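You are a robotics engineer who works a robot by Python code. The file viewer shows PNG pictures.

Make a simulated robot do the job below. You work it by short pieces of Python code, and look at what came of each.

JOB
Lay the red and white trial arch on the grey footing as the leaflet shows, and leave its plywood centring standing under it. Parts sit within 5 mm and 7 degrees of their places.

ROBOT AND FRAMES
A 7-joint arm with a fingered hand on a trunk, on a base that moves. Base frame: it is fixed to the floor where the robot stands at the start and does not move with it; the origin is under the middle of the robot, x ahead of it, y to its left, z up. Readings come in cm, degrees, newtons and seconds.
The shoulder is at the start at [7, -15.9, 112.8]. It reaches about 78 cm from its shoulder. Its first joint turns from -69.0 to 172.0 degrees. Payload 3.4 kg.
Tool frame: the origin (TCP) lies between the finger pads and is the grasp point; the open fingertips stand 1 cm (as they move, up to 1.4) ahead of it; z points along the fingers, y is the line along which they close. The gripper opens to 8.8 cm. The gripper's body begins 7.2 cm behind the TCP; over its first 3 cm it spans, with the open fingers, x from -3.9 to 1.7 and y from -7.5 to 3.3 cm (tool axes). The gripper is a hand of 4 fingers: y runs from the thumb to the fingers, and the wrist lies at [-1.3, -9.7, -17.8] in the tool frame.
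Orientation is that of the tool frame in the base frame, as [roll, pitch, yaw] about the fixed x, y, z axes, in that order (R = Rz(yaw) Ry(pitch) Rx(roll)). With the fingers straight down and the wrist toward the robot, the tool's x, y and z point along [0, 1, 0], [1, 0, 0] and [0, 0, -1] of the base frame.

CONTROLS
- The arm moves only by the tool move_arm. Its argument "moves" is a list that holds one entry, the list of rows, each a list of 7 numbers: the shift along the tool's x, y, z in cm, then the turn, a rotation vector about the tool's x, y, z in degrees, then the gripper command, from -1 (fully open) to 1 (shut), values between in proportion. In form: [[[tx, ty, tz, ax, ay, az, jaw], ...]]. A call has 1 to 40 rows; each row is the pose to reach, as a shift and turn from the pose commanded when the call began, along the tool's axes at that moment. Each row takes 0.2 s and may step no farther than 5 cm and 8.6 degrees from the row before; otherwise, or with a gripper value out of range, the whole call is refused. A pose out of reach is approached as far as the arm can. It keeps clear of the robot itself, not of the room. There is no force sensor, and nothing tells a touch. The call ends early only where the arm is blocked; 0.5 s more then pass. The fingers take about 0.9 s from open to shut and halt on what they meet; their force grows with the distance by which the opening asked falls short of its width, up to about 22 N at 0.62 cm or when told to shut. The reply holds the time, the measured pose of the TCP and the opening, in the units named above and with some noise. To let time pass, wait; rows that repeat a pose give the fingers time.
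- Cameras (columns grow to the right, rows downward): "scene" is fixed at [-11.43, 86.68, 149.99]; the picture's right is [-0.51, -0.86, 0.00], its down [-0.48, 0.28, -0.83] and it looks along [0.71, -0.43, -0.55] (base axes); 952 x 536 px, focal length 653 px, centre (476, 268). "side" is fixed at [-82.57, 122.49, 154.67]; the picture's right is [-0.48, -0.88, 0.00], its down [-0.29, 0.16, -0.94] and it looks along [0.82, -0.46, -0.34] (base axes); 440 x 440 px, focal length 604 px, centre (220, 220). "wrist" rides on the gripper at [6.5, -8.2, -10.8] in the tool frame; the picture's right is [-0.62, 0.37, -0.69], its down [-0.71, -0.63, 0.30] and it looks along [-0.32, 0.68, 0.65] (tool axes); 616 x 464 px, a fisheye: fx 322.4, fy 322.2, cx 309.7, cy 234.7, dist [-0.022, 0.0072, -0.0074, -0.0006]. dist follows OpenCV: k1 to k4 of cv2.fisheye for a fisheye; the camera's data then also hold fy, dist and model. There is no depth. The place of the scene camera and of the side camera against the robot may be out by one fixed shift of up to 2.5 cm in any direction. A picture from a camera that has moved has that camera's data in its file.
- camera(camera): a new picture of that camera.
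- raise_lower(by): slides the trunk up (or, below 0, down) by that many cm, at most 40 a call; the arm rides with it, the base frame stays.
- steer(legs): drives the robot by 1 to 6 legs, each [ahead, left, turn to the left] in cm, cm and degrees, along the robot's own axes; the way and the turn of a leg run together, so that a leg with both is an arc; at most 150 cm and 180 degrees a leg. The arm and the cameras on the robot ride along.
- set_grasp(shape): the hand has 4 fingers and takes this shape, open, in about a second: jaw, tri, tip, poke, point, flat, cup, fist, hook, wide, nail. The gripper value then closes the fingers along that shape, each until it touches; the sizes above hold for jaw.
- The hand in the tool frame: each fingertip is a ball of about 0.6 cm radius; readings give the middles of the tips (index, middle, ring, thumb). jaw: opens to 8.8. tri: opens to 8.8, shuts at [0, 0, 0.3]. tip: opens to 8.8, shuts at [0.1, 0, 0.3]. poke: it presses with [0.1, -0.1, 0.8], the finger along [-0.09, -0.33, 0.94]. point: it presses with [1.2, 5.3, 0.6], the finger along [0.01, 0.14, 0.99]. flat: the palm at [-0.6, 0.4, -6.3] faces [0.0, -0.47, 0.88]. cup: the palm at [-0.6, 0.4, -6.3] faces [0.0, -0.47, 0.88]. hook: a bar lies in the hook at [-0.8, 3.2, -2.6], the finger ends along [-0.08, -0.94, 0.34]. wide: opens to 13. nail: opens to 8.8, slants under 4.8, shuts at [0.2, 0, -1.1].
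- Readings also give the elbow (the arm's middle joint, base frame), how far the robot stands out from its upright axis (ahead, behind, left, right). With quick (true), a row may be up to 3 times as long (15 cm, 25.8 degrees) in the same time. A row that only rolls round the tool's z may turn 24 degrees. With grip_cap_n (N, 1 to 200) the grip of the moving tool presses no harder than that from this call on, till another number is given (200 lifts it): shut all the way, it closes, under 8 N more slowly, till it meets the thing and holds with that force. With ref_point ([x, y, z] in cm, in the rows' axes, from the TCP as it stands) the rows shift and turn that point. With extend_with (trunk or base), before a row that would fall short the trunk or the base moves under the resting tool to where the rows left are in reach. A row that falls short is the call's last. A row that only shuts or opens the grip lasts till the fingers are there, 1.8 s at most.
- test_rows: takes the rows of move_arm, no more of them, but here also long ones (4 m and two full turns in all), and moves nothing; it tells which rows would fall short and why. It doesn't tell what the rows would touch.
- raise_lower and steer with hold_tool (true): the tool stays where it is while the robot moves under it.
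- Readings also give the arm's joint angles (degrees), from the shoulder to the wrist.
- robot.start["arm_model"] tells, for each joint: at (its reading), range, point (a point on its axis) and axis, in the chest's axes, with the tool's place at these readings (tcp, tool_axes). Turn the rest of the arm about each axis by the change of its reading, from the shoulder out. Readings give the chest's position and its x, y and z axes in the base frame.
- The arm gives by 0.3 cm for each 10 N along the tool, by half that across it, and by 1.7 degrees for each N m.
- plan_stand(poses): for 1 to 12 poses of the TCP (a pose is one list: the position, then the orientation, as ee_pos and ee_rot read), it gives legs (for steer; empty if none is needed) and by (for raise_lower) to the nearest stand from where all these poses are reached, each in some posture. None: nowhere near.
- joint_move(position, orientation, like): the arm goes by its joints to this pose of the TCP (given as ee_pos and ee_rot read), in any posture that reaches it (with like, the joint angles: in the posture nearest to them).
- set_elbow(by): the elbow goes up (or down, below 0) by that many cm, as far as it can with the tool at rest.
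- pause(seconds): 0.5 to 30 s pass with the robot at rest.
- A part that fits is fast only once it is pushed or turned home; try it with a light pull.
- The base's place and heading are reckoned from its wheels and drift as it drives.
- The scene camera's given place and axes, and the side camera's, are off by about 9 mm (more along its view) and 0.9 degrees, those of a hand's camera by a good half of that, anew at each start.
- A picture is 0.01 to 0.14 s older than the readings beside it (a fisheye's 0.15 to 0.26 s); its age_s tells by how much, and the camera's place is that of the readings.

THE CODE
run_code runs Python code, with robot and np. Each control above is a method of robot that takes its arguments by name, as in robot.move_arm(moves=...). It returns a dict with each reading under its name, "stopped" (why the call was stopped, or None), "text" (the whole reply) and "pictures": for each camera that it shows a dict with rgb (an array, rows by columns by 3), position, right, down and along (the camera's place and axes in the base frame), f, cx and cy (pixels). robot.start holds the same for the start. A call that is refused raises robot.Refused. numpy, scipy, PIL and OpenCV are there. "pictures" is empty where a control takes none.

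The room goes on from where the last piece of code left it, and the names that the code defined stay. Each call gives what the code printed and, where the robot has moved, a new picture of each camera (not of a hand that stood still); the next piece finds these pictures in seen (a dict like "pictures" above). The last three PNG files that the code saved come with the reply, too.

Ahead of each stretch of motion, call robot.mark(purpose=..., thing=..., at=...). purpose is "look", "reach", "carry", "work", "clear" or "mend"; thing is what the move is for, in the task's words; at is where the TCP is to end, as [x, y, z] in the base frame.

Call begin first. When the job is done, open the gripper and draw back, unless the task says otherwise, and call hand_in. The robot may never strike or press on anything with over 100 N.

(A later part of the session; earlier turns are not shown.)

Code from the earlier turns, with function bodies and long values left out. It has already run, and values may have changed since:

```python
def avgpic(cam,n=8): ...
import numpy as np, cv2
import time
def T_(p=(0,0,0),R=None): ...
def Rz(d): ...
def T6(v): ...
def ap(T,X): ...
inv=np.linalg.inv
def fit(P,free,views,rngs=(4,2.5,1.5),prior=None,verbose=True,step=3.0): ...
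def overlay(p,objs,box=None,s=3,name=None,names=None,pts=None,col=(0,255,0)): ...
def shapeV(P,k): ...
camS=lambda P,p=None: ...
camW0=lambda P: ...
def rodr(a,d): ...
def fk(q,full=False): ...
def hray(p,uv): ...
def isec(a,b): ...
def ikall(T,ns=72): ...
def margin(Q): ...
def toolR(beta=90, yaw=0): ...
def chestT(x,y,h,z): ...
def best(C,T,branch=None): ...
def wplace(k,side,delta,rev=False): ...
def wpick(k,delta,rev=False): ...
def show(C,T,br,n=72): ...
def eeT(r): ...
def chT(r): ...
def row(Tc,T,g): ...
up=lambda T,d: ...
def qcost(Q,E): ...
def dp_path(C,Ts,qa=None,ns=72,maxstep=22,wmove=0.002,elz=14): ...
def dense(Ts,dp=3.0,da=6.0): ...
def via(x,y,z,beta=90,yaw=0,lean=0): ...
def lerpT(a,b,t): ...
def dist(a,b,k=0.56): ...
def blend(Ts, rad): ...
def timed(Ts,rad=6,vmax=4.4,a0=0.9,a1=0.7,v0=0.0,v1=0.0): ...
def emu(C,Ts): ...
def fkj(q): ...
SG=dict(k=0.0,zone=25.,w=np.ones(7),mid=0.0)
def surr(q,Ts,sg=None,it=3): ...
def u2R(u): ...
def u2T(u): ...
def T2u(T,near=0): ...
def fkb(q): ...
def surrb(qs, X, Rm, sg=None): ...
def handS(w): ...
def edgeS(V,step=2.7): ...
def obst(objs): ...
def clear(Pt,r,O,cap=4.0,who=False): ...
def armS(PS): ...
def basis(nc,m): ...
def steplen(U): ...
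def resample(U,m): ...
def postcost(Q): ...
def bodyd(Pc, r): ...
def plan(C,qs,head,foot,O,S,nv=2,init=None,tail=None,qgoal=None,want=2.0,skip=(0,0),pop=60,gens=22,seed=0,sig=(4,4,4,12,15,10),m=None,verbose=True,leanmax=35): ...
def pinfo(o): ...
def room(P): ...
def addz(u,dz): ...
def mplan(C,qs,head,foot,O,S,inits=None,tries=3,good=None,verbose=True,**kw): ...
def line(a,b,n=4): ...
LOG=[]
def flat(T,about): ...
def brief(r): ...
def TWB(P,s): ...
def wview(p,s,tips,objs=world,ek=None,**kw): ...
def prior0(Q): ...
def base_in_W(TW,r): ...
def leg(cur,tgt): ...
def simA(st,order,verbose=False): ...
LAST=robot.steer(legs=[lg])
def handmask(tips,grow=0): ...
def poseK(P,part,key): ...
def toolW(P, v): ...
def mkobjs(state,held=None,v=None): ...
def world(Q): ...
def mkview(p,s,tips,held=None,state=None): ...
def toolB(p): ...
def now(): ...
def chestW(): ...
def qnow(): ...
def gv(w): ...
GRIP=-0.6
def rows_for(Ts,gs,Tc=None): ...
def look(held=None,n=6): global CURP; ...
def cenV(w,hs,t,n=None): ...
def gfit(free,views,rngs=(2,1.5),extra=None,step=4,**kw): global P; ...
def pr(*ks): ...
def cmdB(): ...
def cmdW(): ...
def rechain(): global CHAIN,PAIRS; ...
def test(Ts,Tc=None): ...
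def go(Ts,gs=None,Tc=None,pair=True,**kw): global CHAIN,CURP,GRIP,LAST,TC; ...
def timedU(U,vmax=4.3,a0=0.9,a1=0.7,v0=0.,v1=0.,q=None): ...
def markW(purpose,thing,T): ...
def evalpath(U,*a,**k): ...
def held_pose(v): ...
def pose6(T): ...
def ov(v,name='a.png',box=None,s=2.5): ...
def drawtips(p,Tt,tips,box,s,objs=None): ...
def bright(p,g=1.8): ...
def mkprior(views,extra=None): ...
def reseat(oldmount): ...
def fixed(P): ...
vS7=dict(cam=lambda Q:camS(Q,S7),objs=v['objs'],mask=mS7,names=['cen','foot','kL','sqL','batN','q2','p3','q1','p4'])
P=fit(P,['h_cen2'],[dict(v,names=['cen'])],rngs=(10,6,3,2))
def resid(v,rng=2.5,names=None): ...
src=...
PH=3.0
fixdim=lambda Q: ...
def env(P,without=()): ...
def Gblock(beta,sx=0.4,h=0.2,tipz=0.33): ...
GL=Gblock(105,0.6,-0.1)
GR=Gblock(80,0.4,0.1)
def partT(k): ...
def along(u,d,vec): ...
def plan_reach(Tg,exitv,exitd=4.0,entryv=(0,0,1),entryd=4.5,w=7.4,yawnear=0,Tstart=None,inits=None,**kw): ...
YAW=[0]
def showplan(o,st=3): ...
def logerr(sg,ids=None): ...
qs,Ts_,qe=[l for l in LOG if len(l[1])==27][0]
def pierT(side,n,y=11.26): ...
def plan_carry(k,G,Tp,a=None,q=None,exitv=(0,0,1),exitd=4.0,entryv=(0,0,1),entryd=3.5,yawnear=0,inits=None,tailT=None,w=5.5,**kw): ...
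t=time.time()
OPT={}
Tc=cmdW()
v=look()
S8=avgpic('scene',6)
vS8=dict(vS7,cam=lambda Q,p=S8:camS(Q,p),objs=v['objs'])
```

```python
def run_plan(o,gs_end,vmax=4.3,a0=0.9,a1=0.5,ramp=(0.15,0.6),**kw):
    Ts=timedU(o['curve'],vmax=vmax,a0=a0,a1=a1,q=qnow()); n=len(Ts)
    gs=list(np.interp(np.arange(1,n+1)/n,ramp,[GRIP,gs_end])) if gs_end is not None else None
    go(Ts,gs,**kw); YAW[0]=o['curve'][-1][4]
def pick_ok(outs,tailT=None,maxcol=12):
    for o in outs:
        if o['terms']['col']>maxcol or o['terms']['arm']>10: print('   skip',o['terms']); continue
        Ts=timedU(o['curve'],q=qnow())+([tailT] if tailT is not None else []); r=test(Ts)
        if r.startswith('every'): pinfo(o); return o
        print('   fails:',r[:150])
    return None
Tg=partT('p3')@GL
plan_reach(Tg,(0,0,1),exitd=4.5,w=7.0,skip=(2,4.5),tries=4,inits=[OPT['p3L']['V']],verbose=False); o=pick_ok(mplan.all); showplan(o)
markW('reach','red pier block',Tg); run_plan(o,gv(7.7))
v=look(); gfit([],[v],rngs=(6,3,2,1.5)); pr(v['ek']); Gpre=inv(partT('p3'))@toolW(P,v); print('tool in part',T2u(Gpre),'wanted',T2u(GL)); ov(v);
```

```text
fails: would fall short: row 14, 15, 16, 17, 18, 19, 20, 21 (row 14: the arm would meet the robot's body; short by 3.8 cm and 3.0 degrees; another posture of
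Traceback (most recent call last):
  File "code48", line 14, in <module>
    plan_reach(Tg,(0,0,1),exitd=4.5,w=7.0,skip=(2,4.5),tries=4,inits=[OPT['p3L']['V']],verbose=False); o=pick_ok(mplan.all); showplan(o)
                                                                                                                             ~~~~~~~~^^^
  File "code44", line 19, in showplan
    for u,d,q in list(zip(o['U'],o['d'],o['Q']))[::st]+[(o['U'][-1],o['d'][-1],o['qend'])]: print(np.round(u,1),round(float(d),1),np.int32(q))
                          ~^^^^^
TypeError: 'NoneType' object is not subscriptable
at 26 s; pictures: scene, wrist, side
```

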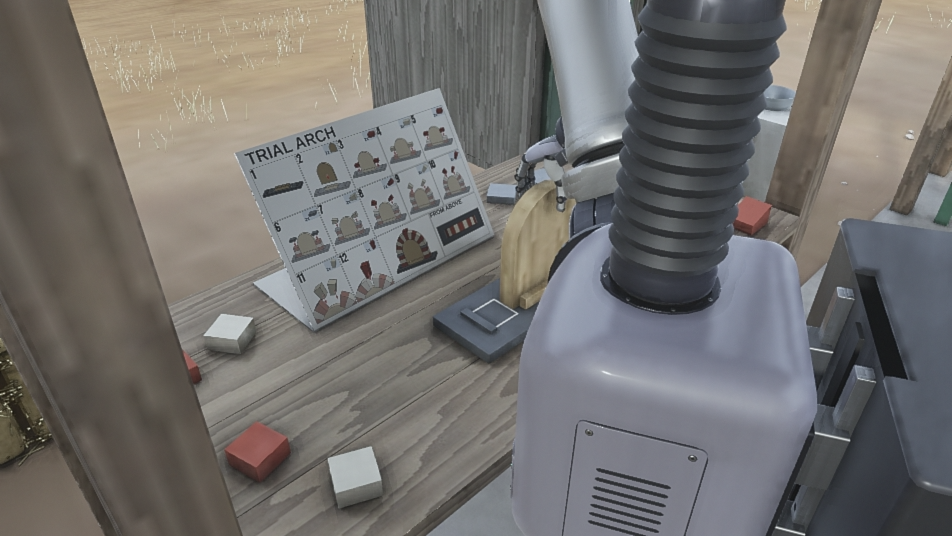

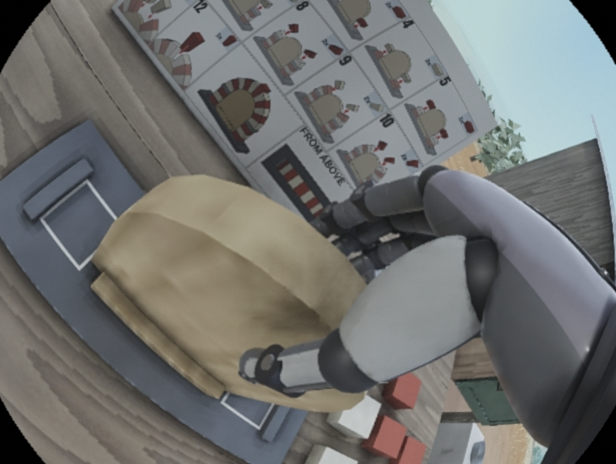

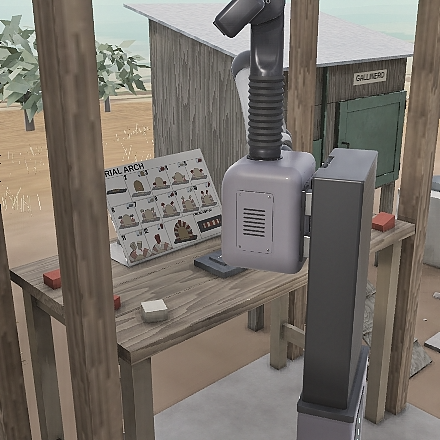

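```python
def nudged(o,seed,amp=1.0):
    U=o['curve'].copy(); w=np.sin(np.linspace(0,np.pi,len(U)))[:,None]; return U+w*np.random.RandomState(seed).choice([-1,1],6)*np.array([.6,.6,.6,1.5,1.5,1.5])*amp
def pick_ok(outs,tailT=None,maxcol=12,nud=0,maxn=8):
    for o in outs[:maxn]:
        if o['terms']['col']>maxcol or o['terms']['arm']>10: print('   skip',o['terms']); continue
        tl=([tailT] if tailT is not None else []); r=test(timedU(o['curve'],q=qnow())+tl)
        if not r.startswith('every'): print('   fails:',int(o['cost']),r[:130]); continue
        ok=[test(timedU(nudged(o,s),q=qnow())+tl).startswith('every') for s in range(nud)]
        if all(ok): pinfo(o); return o
        print('   fragile',int(o['cost']),ok)
    return None
# prefer paths on which small changes do not change the end posture
_ev2=evalpath; ROB=[0]
def evalpath(U,C,qs,O,S,tail=None,*a,**k):
    r=_ev2(U,C,qs,O,S,tail,*a,**k)
    if ROB[0] and not isinstance(r,tuple):
        Ci=inv(C); w=np.sin(np.linspace(0,np.pi,U.shape[1]))[None,:,None]
        for dl,sg in (([0,0,0.7,0,0,-ROB[0]],dict(SG,k=0.3,zone=20.)),([0,0,-0.7,0,0,ROB[0]],dict(SG,k=0.5,zone=27.))):
            UU=U+w*np.array(dl); Q,ER,PS=surrb(qs,ap(Ci,UU[...,:3]),Ci[:3,:3]@u2R(UU),sg); Ac,ar=armS(PS)
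            r=r+15*postcost(Q).mean(1)+4*postcost(Q[:,-1])+1.5*(np.maximum(0,3-bodyd(Ac[...,1:,:],ar[1:]).min(2))**2).sum(1)
    return r
ROB[0]=4
plan_reach(Tg,(0,0,1),exitd=4.5,w=7.0,skip=(2,4.5),tries=6,good=None,verbose=False,inits=[OPT['p3L']['V'],[[6,15,22,90,0,10],[8,38,14,100,10,10]],[[3,15,22,95,0,20],[4,38,14,100,10,20]]])
for x in mplan.all: pinfo(x)
o=pick_ok(mplan.all,nud=3)
if o: showplan(o,2)
```

```text
cost 132 L 72 {'col': 2.4, 'arm': 0.0, 'body': 0.0, 'err': 0.0, 'lim': 11.4, 'end': 4.7, 'jv': 11.4, 'bend': 15.1, 'lean': 0.0} margin 11 arm 6.0 body 7.5 qend [112  -5  16 103  59  43 -48]
cost 134 L 73 {'col': 4.9, 'arm': 0.0, 'body': 0.0, 'err': 0.5, 'lim': 8.6, 'end': 4.6, 'jv': 14.3, 'bend': 15.9, 'lean': 0.0} margin 12 arm 6.0 body 8.0 qend [112  -5  16 103  59  43 -48]
cost 136 L 76 {'col': 9.6, 'arm': 0.0, 'body': 0.0, 'err': 0.0, 'lim': 10.2, 'end': 4.5, 'jv': 11.7, 'bend': 9.5, 'lean': 0.0} margin 14 arm 6.0 body 5.0 qend [112  -4  16 103  58  43 -48]
cost 137 L 73 {'col': 4.1, 'arm': 0.0, 'body': 0.0, 'err': 0.0, 'lim': 12.3, 'end': 5.9, 'jv': 12.0, 'bend': 13.6, 'lean': 0.0} margin 9 arm 5.9 body 8.1 qend [113  -6  15 103  59  41 -47]
cost 141 L 79 {'col': 11.5, 'arm': 0.0, 'body': 0.0, 'err': 0.0, 'lim': 9.3, 'end': 4.7, 'jv': 12.1, 'bend': 12.2, 'lean': 0.0} margin 13 arm 6.0 body 6.5 qend [112  -5  16 103  59  43 -48]
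cost 143 L 77 {'col': 5.6, 'arm': 0.0, 'body': 0.0, 'err': 0.0, 'lim': 10.5, 'end': 5.8, 'jv': 13.6, 'bend': 16.3, 'lean': 0.0} margin 12 arm 5.9 body 6.3 qend [113  -6  15 103  59  42 -47]
cost 132 L 72 {'col': 2.4, 'arm': 0.0, 'body': 0.0, 'err': 0.0, 'lim': 11.4, 'end': 4.7, 'jv': 11.4, 'bend': 15.1, 'lean': 0.0} margin 11 arm 6.0 body 7.5 qend [112  -5  16 103  59  43 -48]
[ 0.5  0.8 17.1 92.5  2.4 -2.1] 1.1 [ 151   30  -75  108   85  -43 -118]
[ 0.4  2.5 20.7 93.   2.4 -2.9] 1.5 [ 149   22  -77  111   83  -46 -112]
[ 0.1  7.3 19.7 94.6  2.4 -5.1] 2.0 [ 148   14  -71  120   88  -41 -114]
[-0.1 12.1 18.5 96.2  2.5 -7.2] 2.8 [ 146    7  -64  127   94  -36 -116]
[-0.3 16.9 17.1 97.7  2.8 -9.5] 4.0 [ 144    0  -56  131  100  -31 -115]
[  0.1  21.5  15.8  98.8   4.  -12. ] 4.0 [ 143   -4  -47  132  102  -26 -109]
[  1.1  25.9  14.4  99.3   6.5 -14.7] 4.0 [143  -5 -38 129  96 -19 -99]
[  3.1  29.5  13.2  98.9  10.5 -17.6] 4.0 [139  -6 -32 122  80 -18 -81]
[  5.4  32.9  12.1  98.1  15.2 -19.7] 4.0 [134  -9 -31 114  71 -22 -70]
[  6.2  37.3  10.6  98.5  18.  -18.3] 4.0 [132 -10 -24 111  70 -18 -66]
[  5.5  41.7   9.1  99.8  18.4 -14.6] 4.0 [133  -9 -13 112  74  -5 -68]
[  4.2  45.6   7.8 101.5  17.6  -9.9] 4.0 [133   1   2 113  69  17 -67]
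[  2.8  49.4   6.4 103.2  16.7  -5.2] 4.0 [129   0   9 112  64  28 -57]
[  1.4  53.    4.5 104.8  15.8  -0.6] 0.6 [123  -5  15 109  64  38 -51]
[  1.3  53.5  -0.4 105.   15.7  -0. ] 0.1 [112  -5  16 103  59  43 -48]
[  1.3  53.5  -0.4 105.   15.7  -0. ] 0.1 [112  -5  16 103  59  43 -48]
at 26 s; pictures: scene, wrist, side
```

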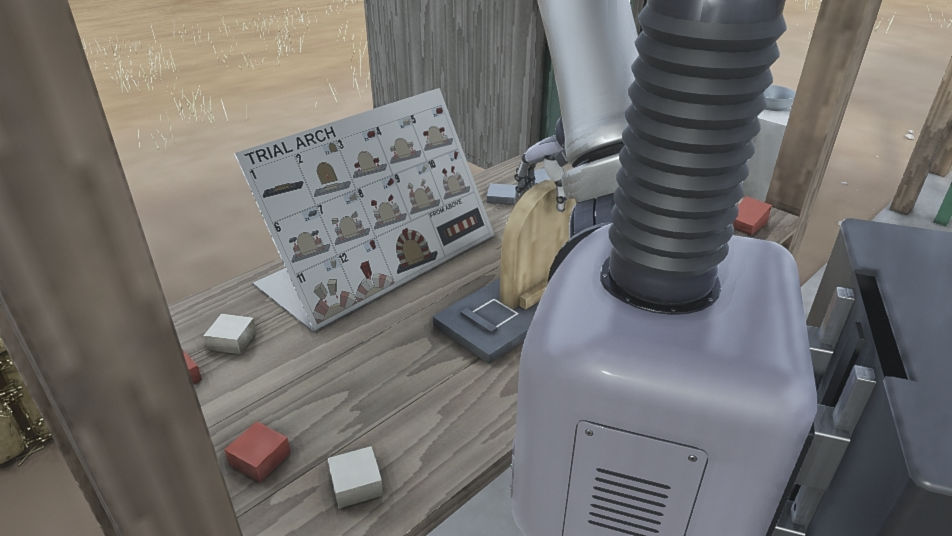

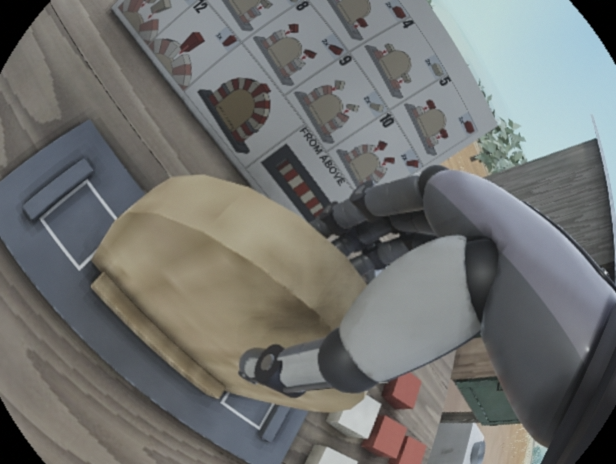

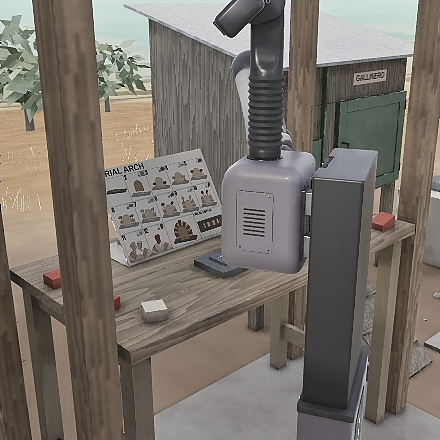

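```python
markW('reach','red pier block',Tg); run_plan(o,gv(7.7),ramp=(0.0,0.35))
v=look(); gfit([],[v],rngs=(6,3,2,1.5)); pr(v['ek']); Gpre=inv(partT('p3'))@toolW(P,v); print('tool in part',T2u(Gpre),'wanted',T2u(GL)); ov(v);
```

```text
t 31.6 rows 22 W [  1.44  53.38  -0.41 105.19  15.68   0.1 ] w 7.74 q [113.7, -7.6, 14.2, 103.8, 59.4, 41.3, -45.8] dq [ 1 -4 -3  0  0 -3  3] err [-0.18  0.14  0.02] [-0.09 -0.19  0.04] stopped None
fit [(31, 0.21)]
e12 [-0.28  0.02 -0.21  0.34 -0.16 -0.14] +- [0.05 0.07 0.06 0.13 0.12 0.17]
tool in part [ -0.07   0.76  -0.06 105.06   0.36   0.05] wanted [  0.     0.66   0.06 105.     0.    -0.  ]
at 32 s; pictures: scene, wrist, side, a.png
```

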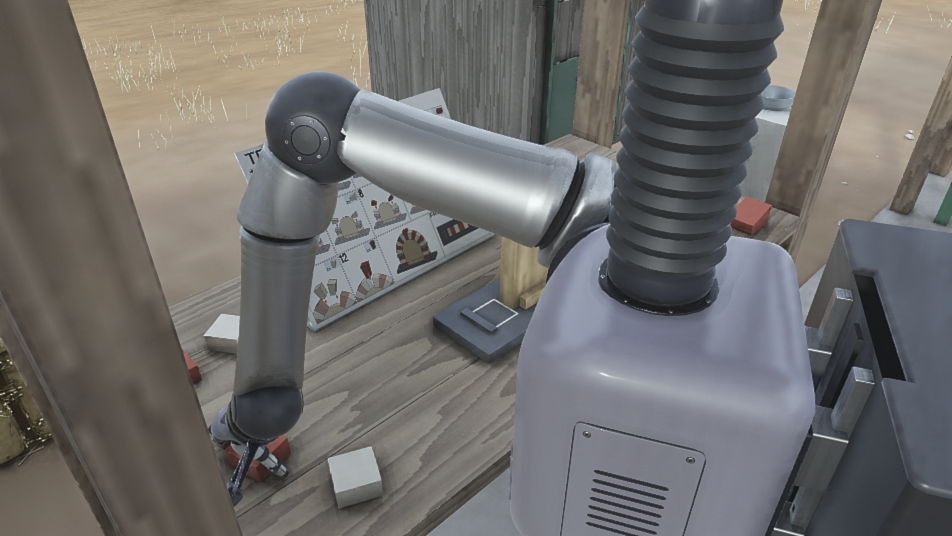

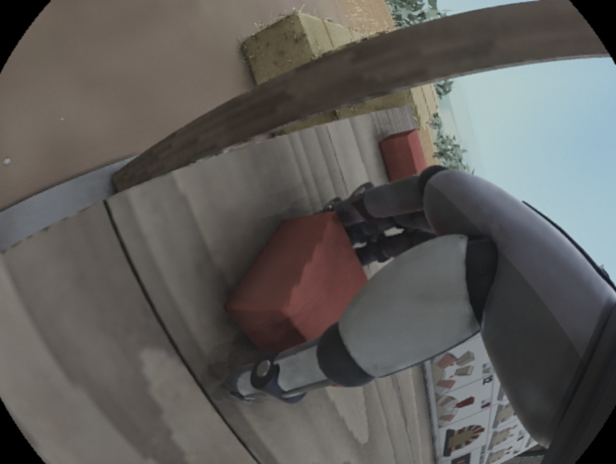

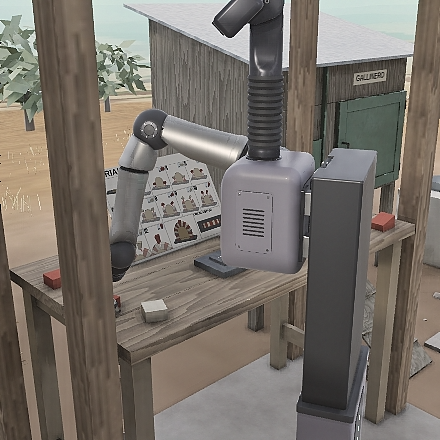

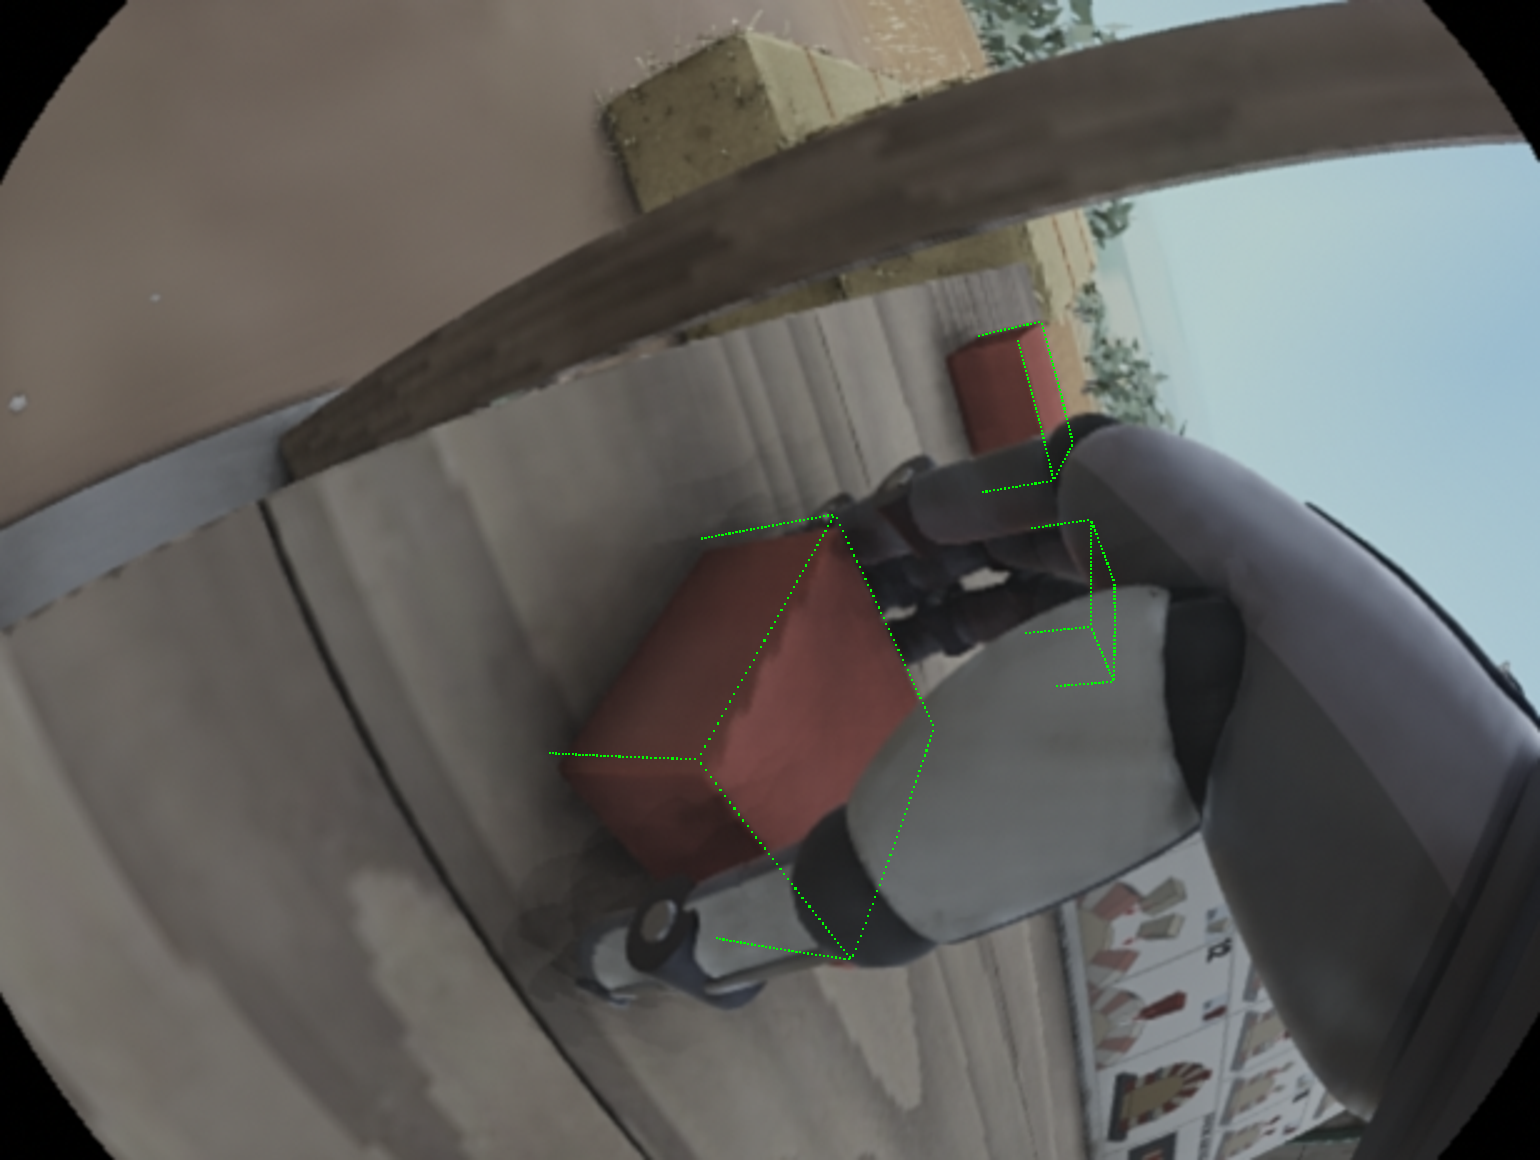

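```python
src=src.replace("def findedges(p,objs,S,rng=3.0,thr=2.5):","def findedges(p,objs,S,rng=3.0,thr=0.9):")
src=src.replace("w=np.minimum(1,y1/10)","w=np.minimum(1,np.sqrt(y1/12))")
src=src.replace("if bottom and (abs(V[:,2].min()+2)<0.25 or k in ('batN','batF','kL','kR')): continue","if bottom and ((abs(V[:,2].min()+2)<0.25 and np.linalg.norm(V.mean(0)-o)>20) or k in ('batN','batF','kL','kR')): continue")
src=src.replace("g=gaussian_filter1d(pr,2.0,axis=1,order=1)*4","sg_=2.0 if rng<4 else rng*0.6; g=gaussian_filter1d(pr,sg_,axis=1,order=1)*4*np.sqrt(sg_/2)")
src=src.replace("s=np.arange(-rng-1.5,rng+1.51,0.25)","s=np.arange(-rng*1.3-1.5,rng*1.3+1.51,0.25)")
open('lib2.py','w').write(src); exec(src)
gfit([],[v],rngs=(12,8,5,3,2),step=3); pr(v['ek']); Gpre=inv(partT('p3'))@toolW(P,v); print('tool in part',T2u(Gpre),'wanted',T2u(GL))
def ov(v,name='a.png',box=None,s=2.5,g=1.0): return overlay(bright(v['cam'](P),g),v['objs'](P),box,s,name,names=v['names'])
ov(v,box=(190,100,470,420),s=4,g=1.6);
```

```text
fit [(137, 0.26)]
e12 [-0.48 -0.23 -0.11  0.17  0.08  0.4 ] +- [0.02 0.03 0.04 0.1  0.08 0.13]
tool in part [  0.07   0.94  -0.21 104.91  -0.11   0.43] wanted [  0.     0.66   0.06 105.     0.    -0.  ]
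at 32 s; pictures: a.png
```

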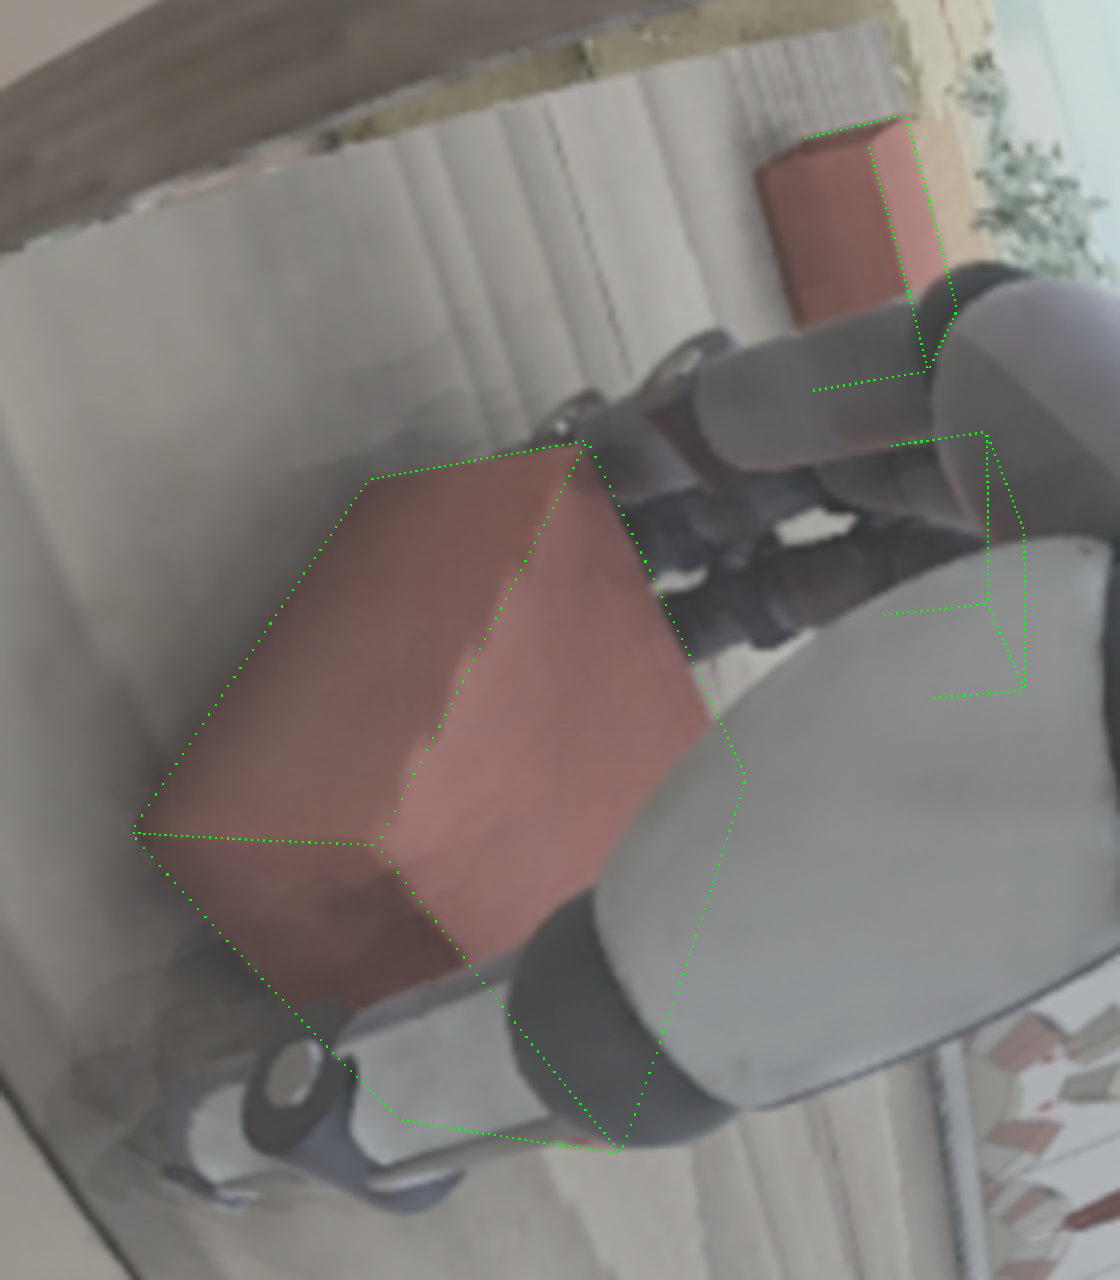

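```python
src=src.replace("            for tt in t[ok]: out.append((k,i,j,tt,0.4 if bottom else 1.0))",
"""            off=np.zeros(3); wt=0.5 if bottom else 1.0
            if k[0] in 'pqgwr' or k=='key':
                n1,n2=N[f1],N[f2]; bis=(n1+n2)/np.linalg.norm(n1+n2)
                if cs[f1]>0 and cs[f2]>0: m=bis; wt*=0.6
                else:
                    m=np.cross(V[j]-V[i],(V[i]+V[j])/2-o); m/=np.linalg.norm(m); m*=np.sign(m@bis)
                off=BEV[0]*(m-(n1+n2)/(1+n1@n2))
            for tt in t[ok]: out.append((k,i,j,tt,wt,off))""")
src=src.replace("return np.array([objs[k][i]+(t+dt)*(objs[k][j]-objs[k][i]) for k,i,j,t,w in S])","return np.array([objs[k][i]+(t+dt)*(objs[k][j]-objs[k][i])+off for k,i,j,t,w,off in S])")
src=src.replace("np.array([s[3] for s in S])[:,None]","np.array([s[3] for s in S])[:,None],np.array([s[5] for s in S])")
src=src.replace("X=A[I[0]]*(1-I[2])+A[I[1]]*I[2]","X=A[I[0]]*(1-I[2])+A[I[1]]*I[2]+I[3]")
BEV=[0.1]; open('lib2.py','w').write(src); exec(src)
for b in (0,0.08,0.15,0.25):
    BEV[0]=b; Q=fit(P,[v['ek']],[v],rngs=(4,3,2),prior=mkprior([v]),step=2); print(b,T2u(inv(partT('p3'))@toolW(Q,v)),np.mean(np.minimum(np.abs(fit.rs[0]),2)))
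BEV[0]=0.1
Tn=toolW(P,v); Tg=partT('p3')@GL; Tg=T_(Tg[:3,3]-Tn[:3,3])@Tn
go([Tg,Tg],[GRIP,1.0],Tc=Tn,grip_cap_n=8,pair=False); print(LAST['fingertips'])
P['h_p3']=np.zeros(6); v=look(('p3','h_p3',GL))
gfit(['h_p3'],[v],rngs=(12,8,5,3,2),step=2.5); pr(v['ek']); print('tool in part',T2u(T6(P['h_p3'])@GL)); ov(v,box=(190,100,470,420),s=4,g=1.6);
```

```text
fit [(182, 0.22)]
0 [  0.05   0.96  -0.17 104.93  -0.13   0.33] 0.41402722589932767
fit [(184, 0.26)]
0.08 [  0.09   0.9   -0.19 104.96  -0.06   0.32] 0.45948749087223717
fit [(184, 0.25)]
0.15 [  0.15   0.83  -0.25 104.97   0.02   0.4 ] 0.46724515893570007
fit [(182, 0.27)]
0.25 [  0.23   0.74  -0.33 104.86   0.15   0.51] 0.49474706569239246
t 33.8 rows 2 W [  1.23  53.19  -0.17 104.98  15.67   0.19] w 5.23 q [114.4, -7.2, 14.1, 104.8, 58.9, 41.3, -45.4] dq [ 1 -2 -1  0  0 -2  1] err [-0.37 -0.11 -0.18] [ 0.21 -0.07 -0.14] stopped None
[[0.52, 3.28, 0.3], [-0.9, 3.3, 0.31], [-2.38, 3.2, 0.0], [0.04, -3.13, 0.3]]
fit [(159, 0.27)]
e13 [-0.14 -0.05  0.01  0.13 -0.15 -0.13] +- [0.07 0.08 0.1  0.13 0.13 0.18]
tool in part [  0.27   0.62   0.17 105.6    0.3    0.1 ]
at 34 s; pictures: scene, wrist, side, a.png
```

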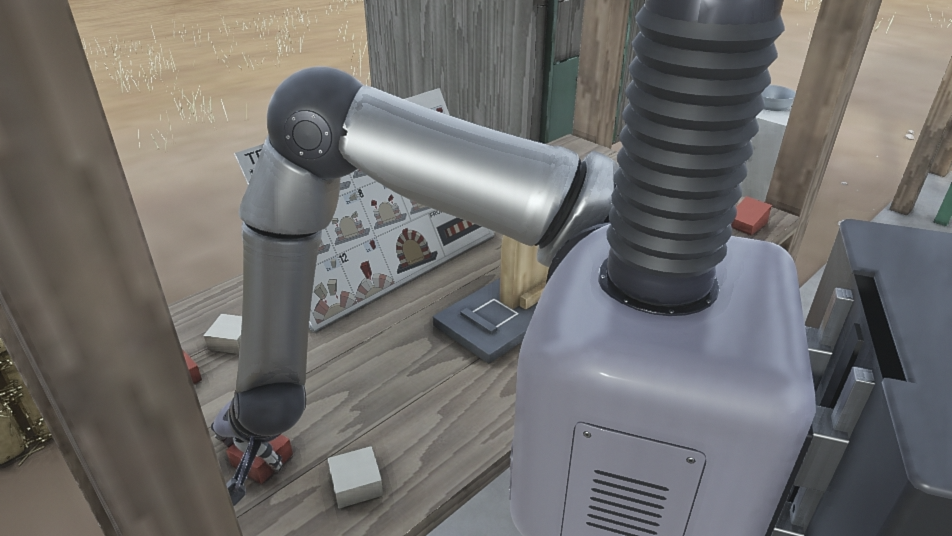

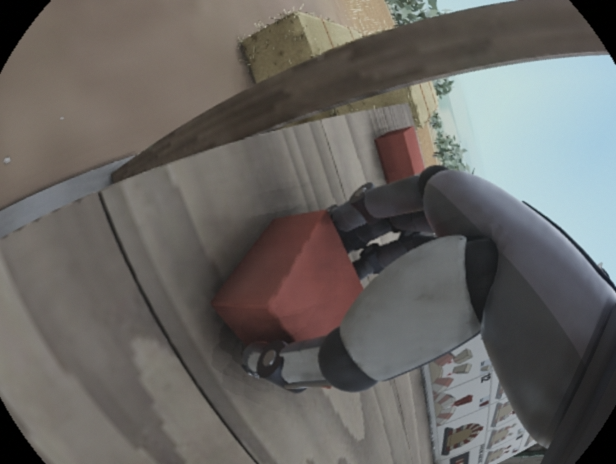

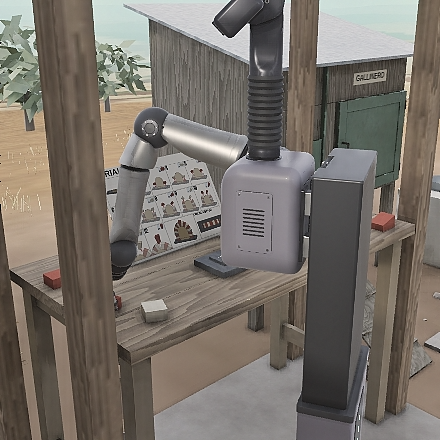

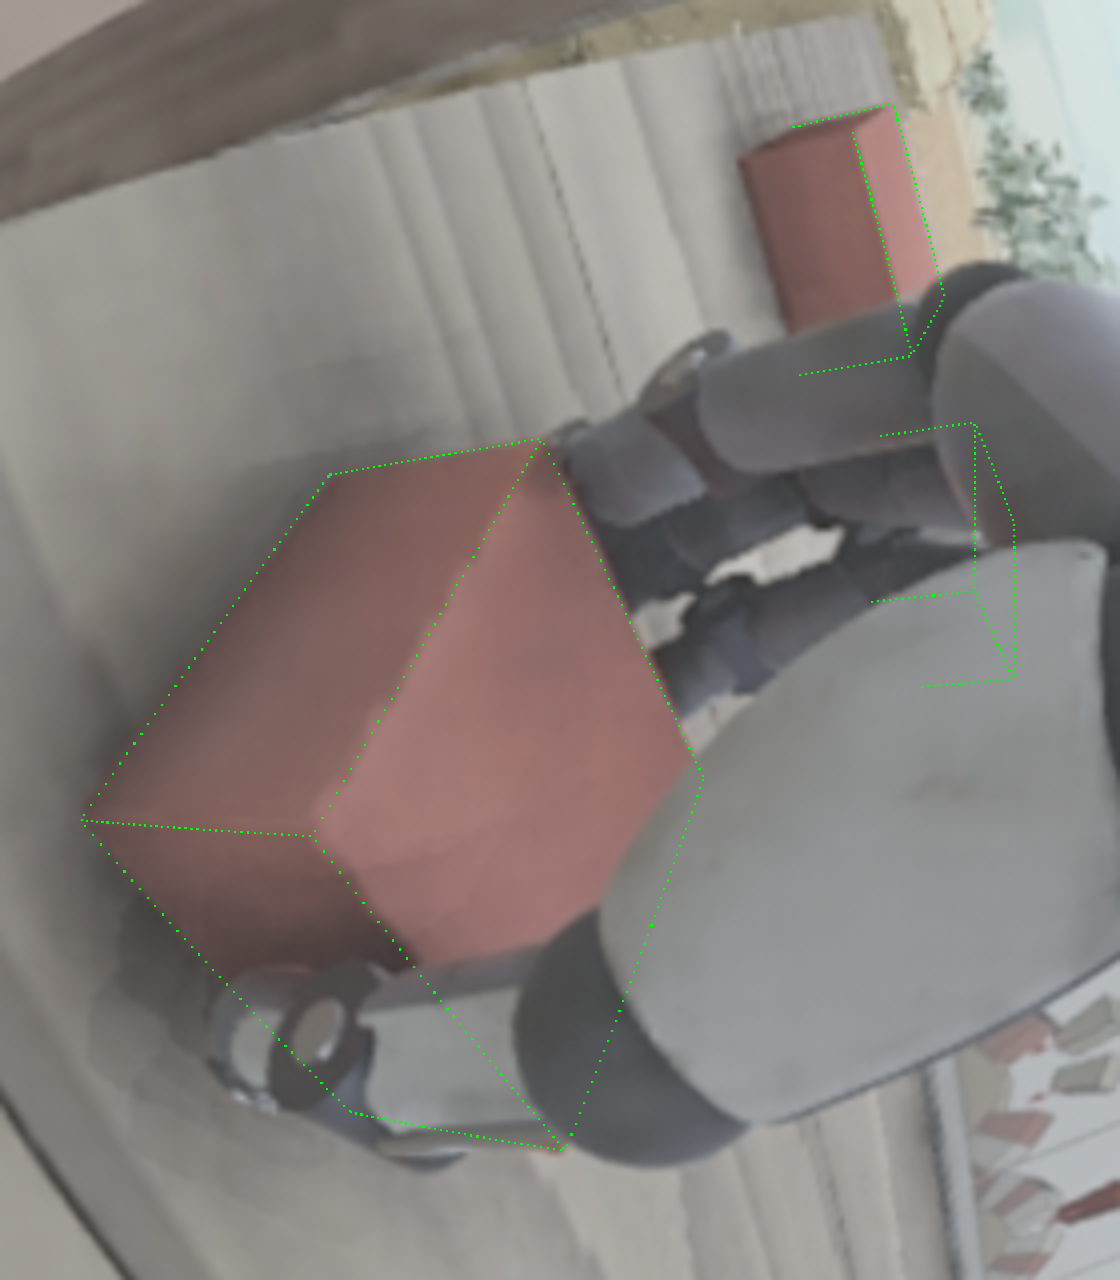

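```python
BEV[0]=0.04
def regrip(v,k):
    return T6(P[v['held'][1]])@v['held'][2]
G=regrip(v,'p3'); Tp=pierT('L',0); Tpre=T_((0,0.35,1.3))@Tp
plan_carry('p3',G,Tpre,entryv=(0,0.3,1),entryd=3.0,tailT=Tp,tries=4,good=45,verbose=False,inits=[[[6,42,7,105,10,10],[5,22,8,105,0,10]]])
o=pick_ok(mplan.all,Tp@G,nud=2)
if o:
    showplan(o,2); markW('carry','red pier block',Tp@G); run_plan(o,None)
    NH=[0]
    def look_held(k,G,scene=None,rngs=(10,6,3,2)):
        global P
        NH[0]+=1; hk='h%d'%NH[0]; P[hk]=np.zeros(6); v=look((k,hk,G))
        P=fit(P,[v['ek']],[dict(v,names=[n for n in v['names'] if n!=k])],rngs=(6,3),prior=mkprior([v]),verbose=False)
        P=fit(P,[hk],[dict(v,names=[k])],rngs=rngs,prior=lambda Q:Q[hk]*0.5/np.array([.3,.3,.3,3,3,3]),verbose=False)
        gfit([hk],[v],rngs=(2,1.5),step=2.5,extra=lambda Q:Q[hk]*0.5/np.array([.3,.3,.3,3,3,3]))
        print('e',P[v['ek']],'slip',P[hk],'sd',fit.sd[hk]); print('part in W',pose6(held_pose(v)))
        return v
    v=look_held('p3',G); ov(v,g=1.3); S9=avgpic('scene',6); overlay(camS(P,S9),v['objs'](P),(430,230,560,360),9,'b.png',names=['p3','cen','kL','sqL','batN'])
```

```text
cost 86 L 48 {'col': 4.9, 'arm': 0.0, 'body': 0.0, 'err': 0.0, 'lim': 5.4, 'end': 2.9, 'jv': 6.0, 'bend': 13.4, 'lean': 0.0} margin 14 arm 6.0 body 13.7 qend [143  50 -40 122  -8  40 -32]
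[  1.3  53.2  -0.2 105.1  15.7   0.1] 0.1 [113  -5  14 104  58  42 -46]
[  1.6  51.6   3.9 105.1  14.8   0.4] 1.6 [121  -1  15 111  59  42 -49]
[  2.6  47.    4.6 105.2  12.4   1.4] 4.0 [124   3  11 117  52  43 -44]
[  3.3  42.2   4.6 105.5  10.3   2. ] 4.0 [125   9   6 121  44  44 -40]
[  3.9  37.3   4.2 105.8   8.4   2.3] 4.0 [126  15   1 123  35  46 -37]
[  4.1  32.4   3.9 106.2   6.7   2.4] 4.0 [127  22  -5 125  27  46 -35]
[  3.7  27.4   4.  106.3   5.    2.2] 4.0 [130  28 -12 127  19  46 -34]
[  2.8  22.6   4.5 106.1   3.4   1.6] 2.8 [135  34 -21 128  11  44 -33]
[  1.6  17.9   5.2 105.9   1.8   0.9] 2.7 [142  38 -32 129   3  41 -32]
[  0.3  13.1   5.3 105.6   0.3   0.1] 1.2 [148  42 -43 128  -6  38 -30]
[  0.3  12.2   3.  105.6   0.3   0.1] 0.4 [145  47 -41 124  -7  39 -31]
t 37.9 rows 18 W [  0.09  12.36   2.98 105.6    0.39   0.02] w 5.11 q [144.4, 46.1, -41.6, 125.1, -8.1, 40.1, -29.6] dq [ 0 -1  0  0  0  0  1] err [ 0.12 -0.19 -0.04] [ 0.05 -0.   -0.11] stopped None
fit [(353, 0.32)]
e [ 0.15  0.02  0.02  0.19 -0.35 -0.22] slip [-0.09  0.02 -0.03 -0.9   0.61  0.44] sd [0.03 0.03 0.05 0.31 0.31 0.22]
part in W [-0.04 11.69  2.89  1.03 -0.23 -0.03]
at 38 s; pictures: scene, wrist, side, a.png, b.png
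```

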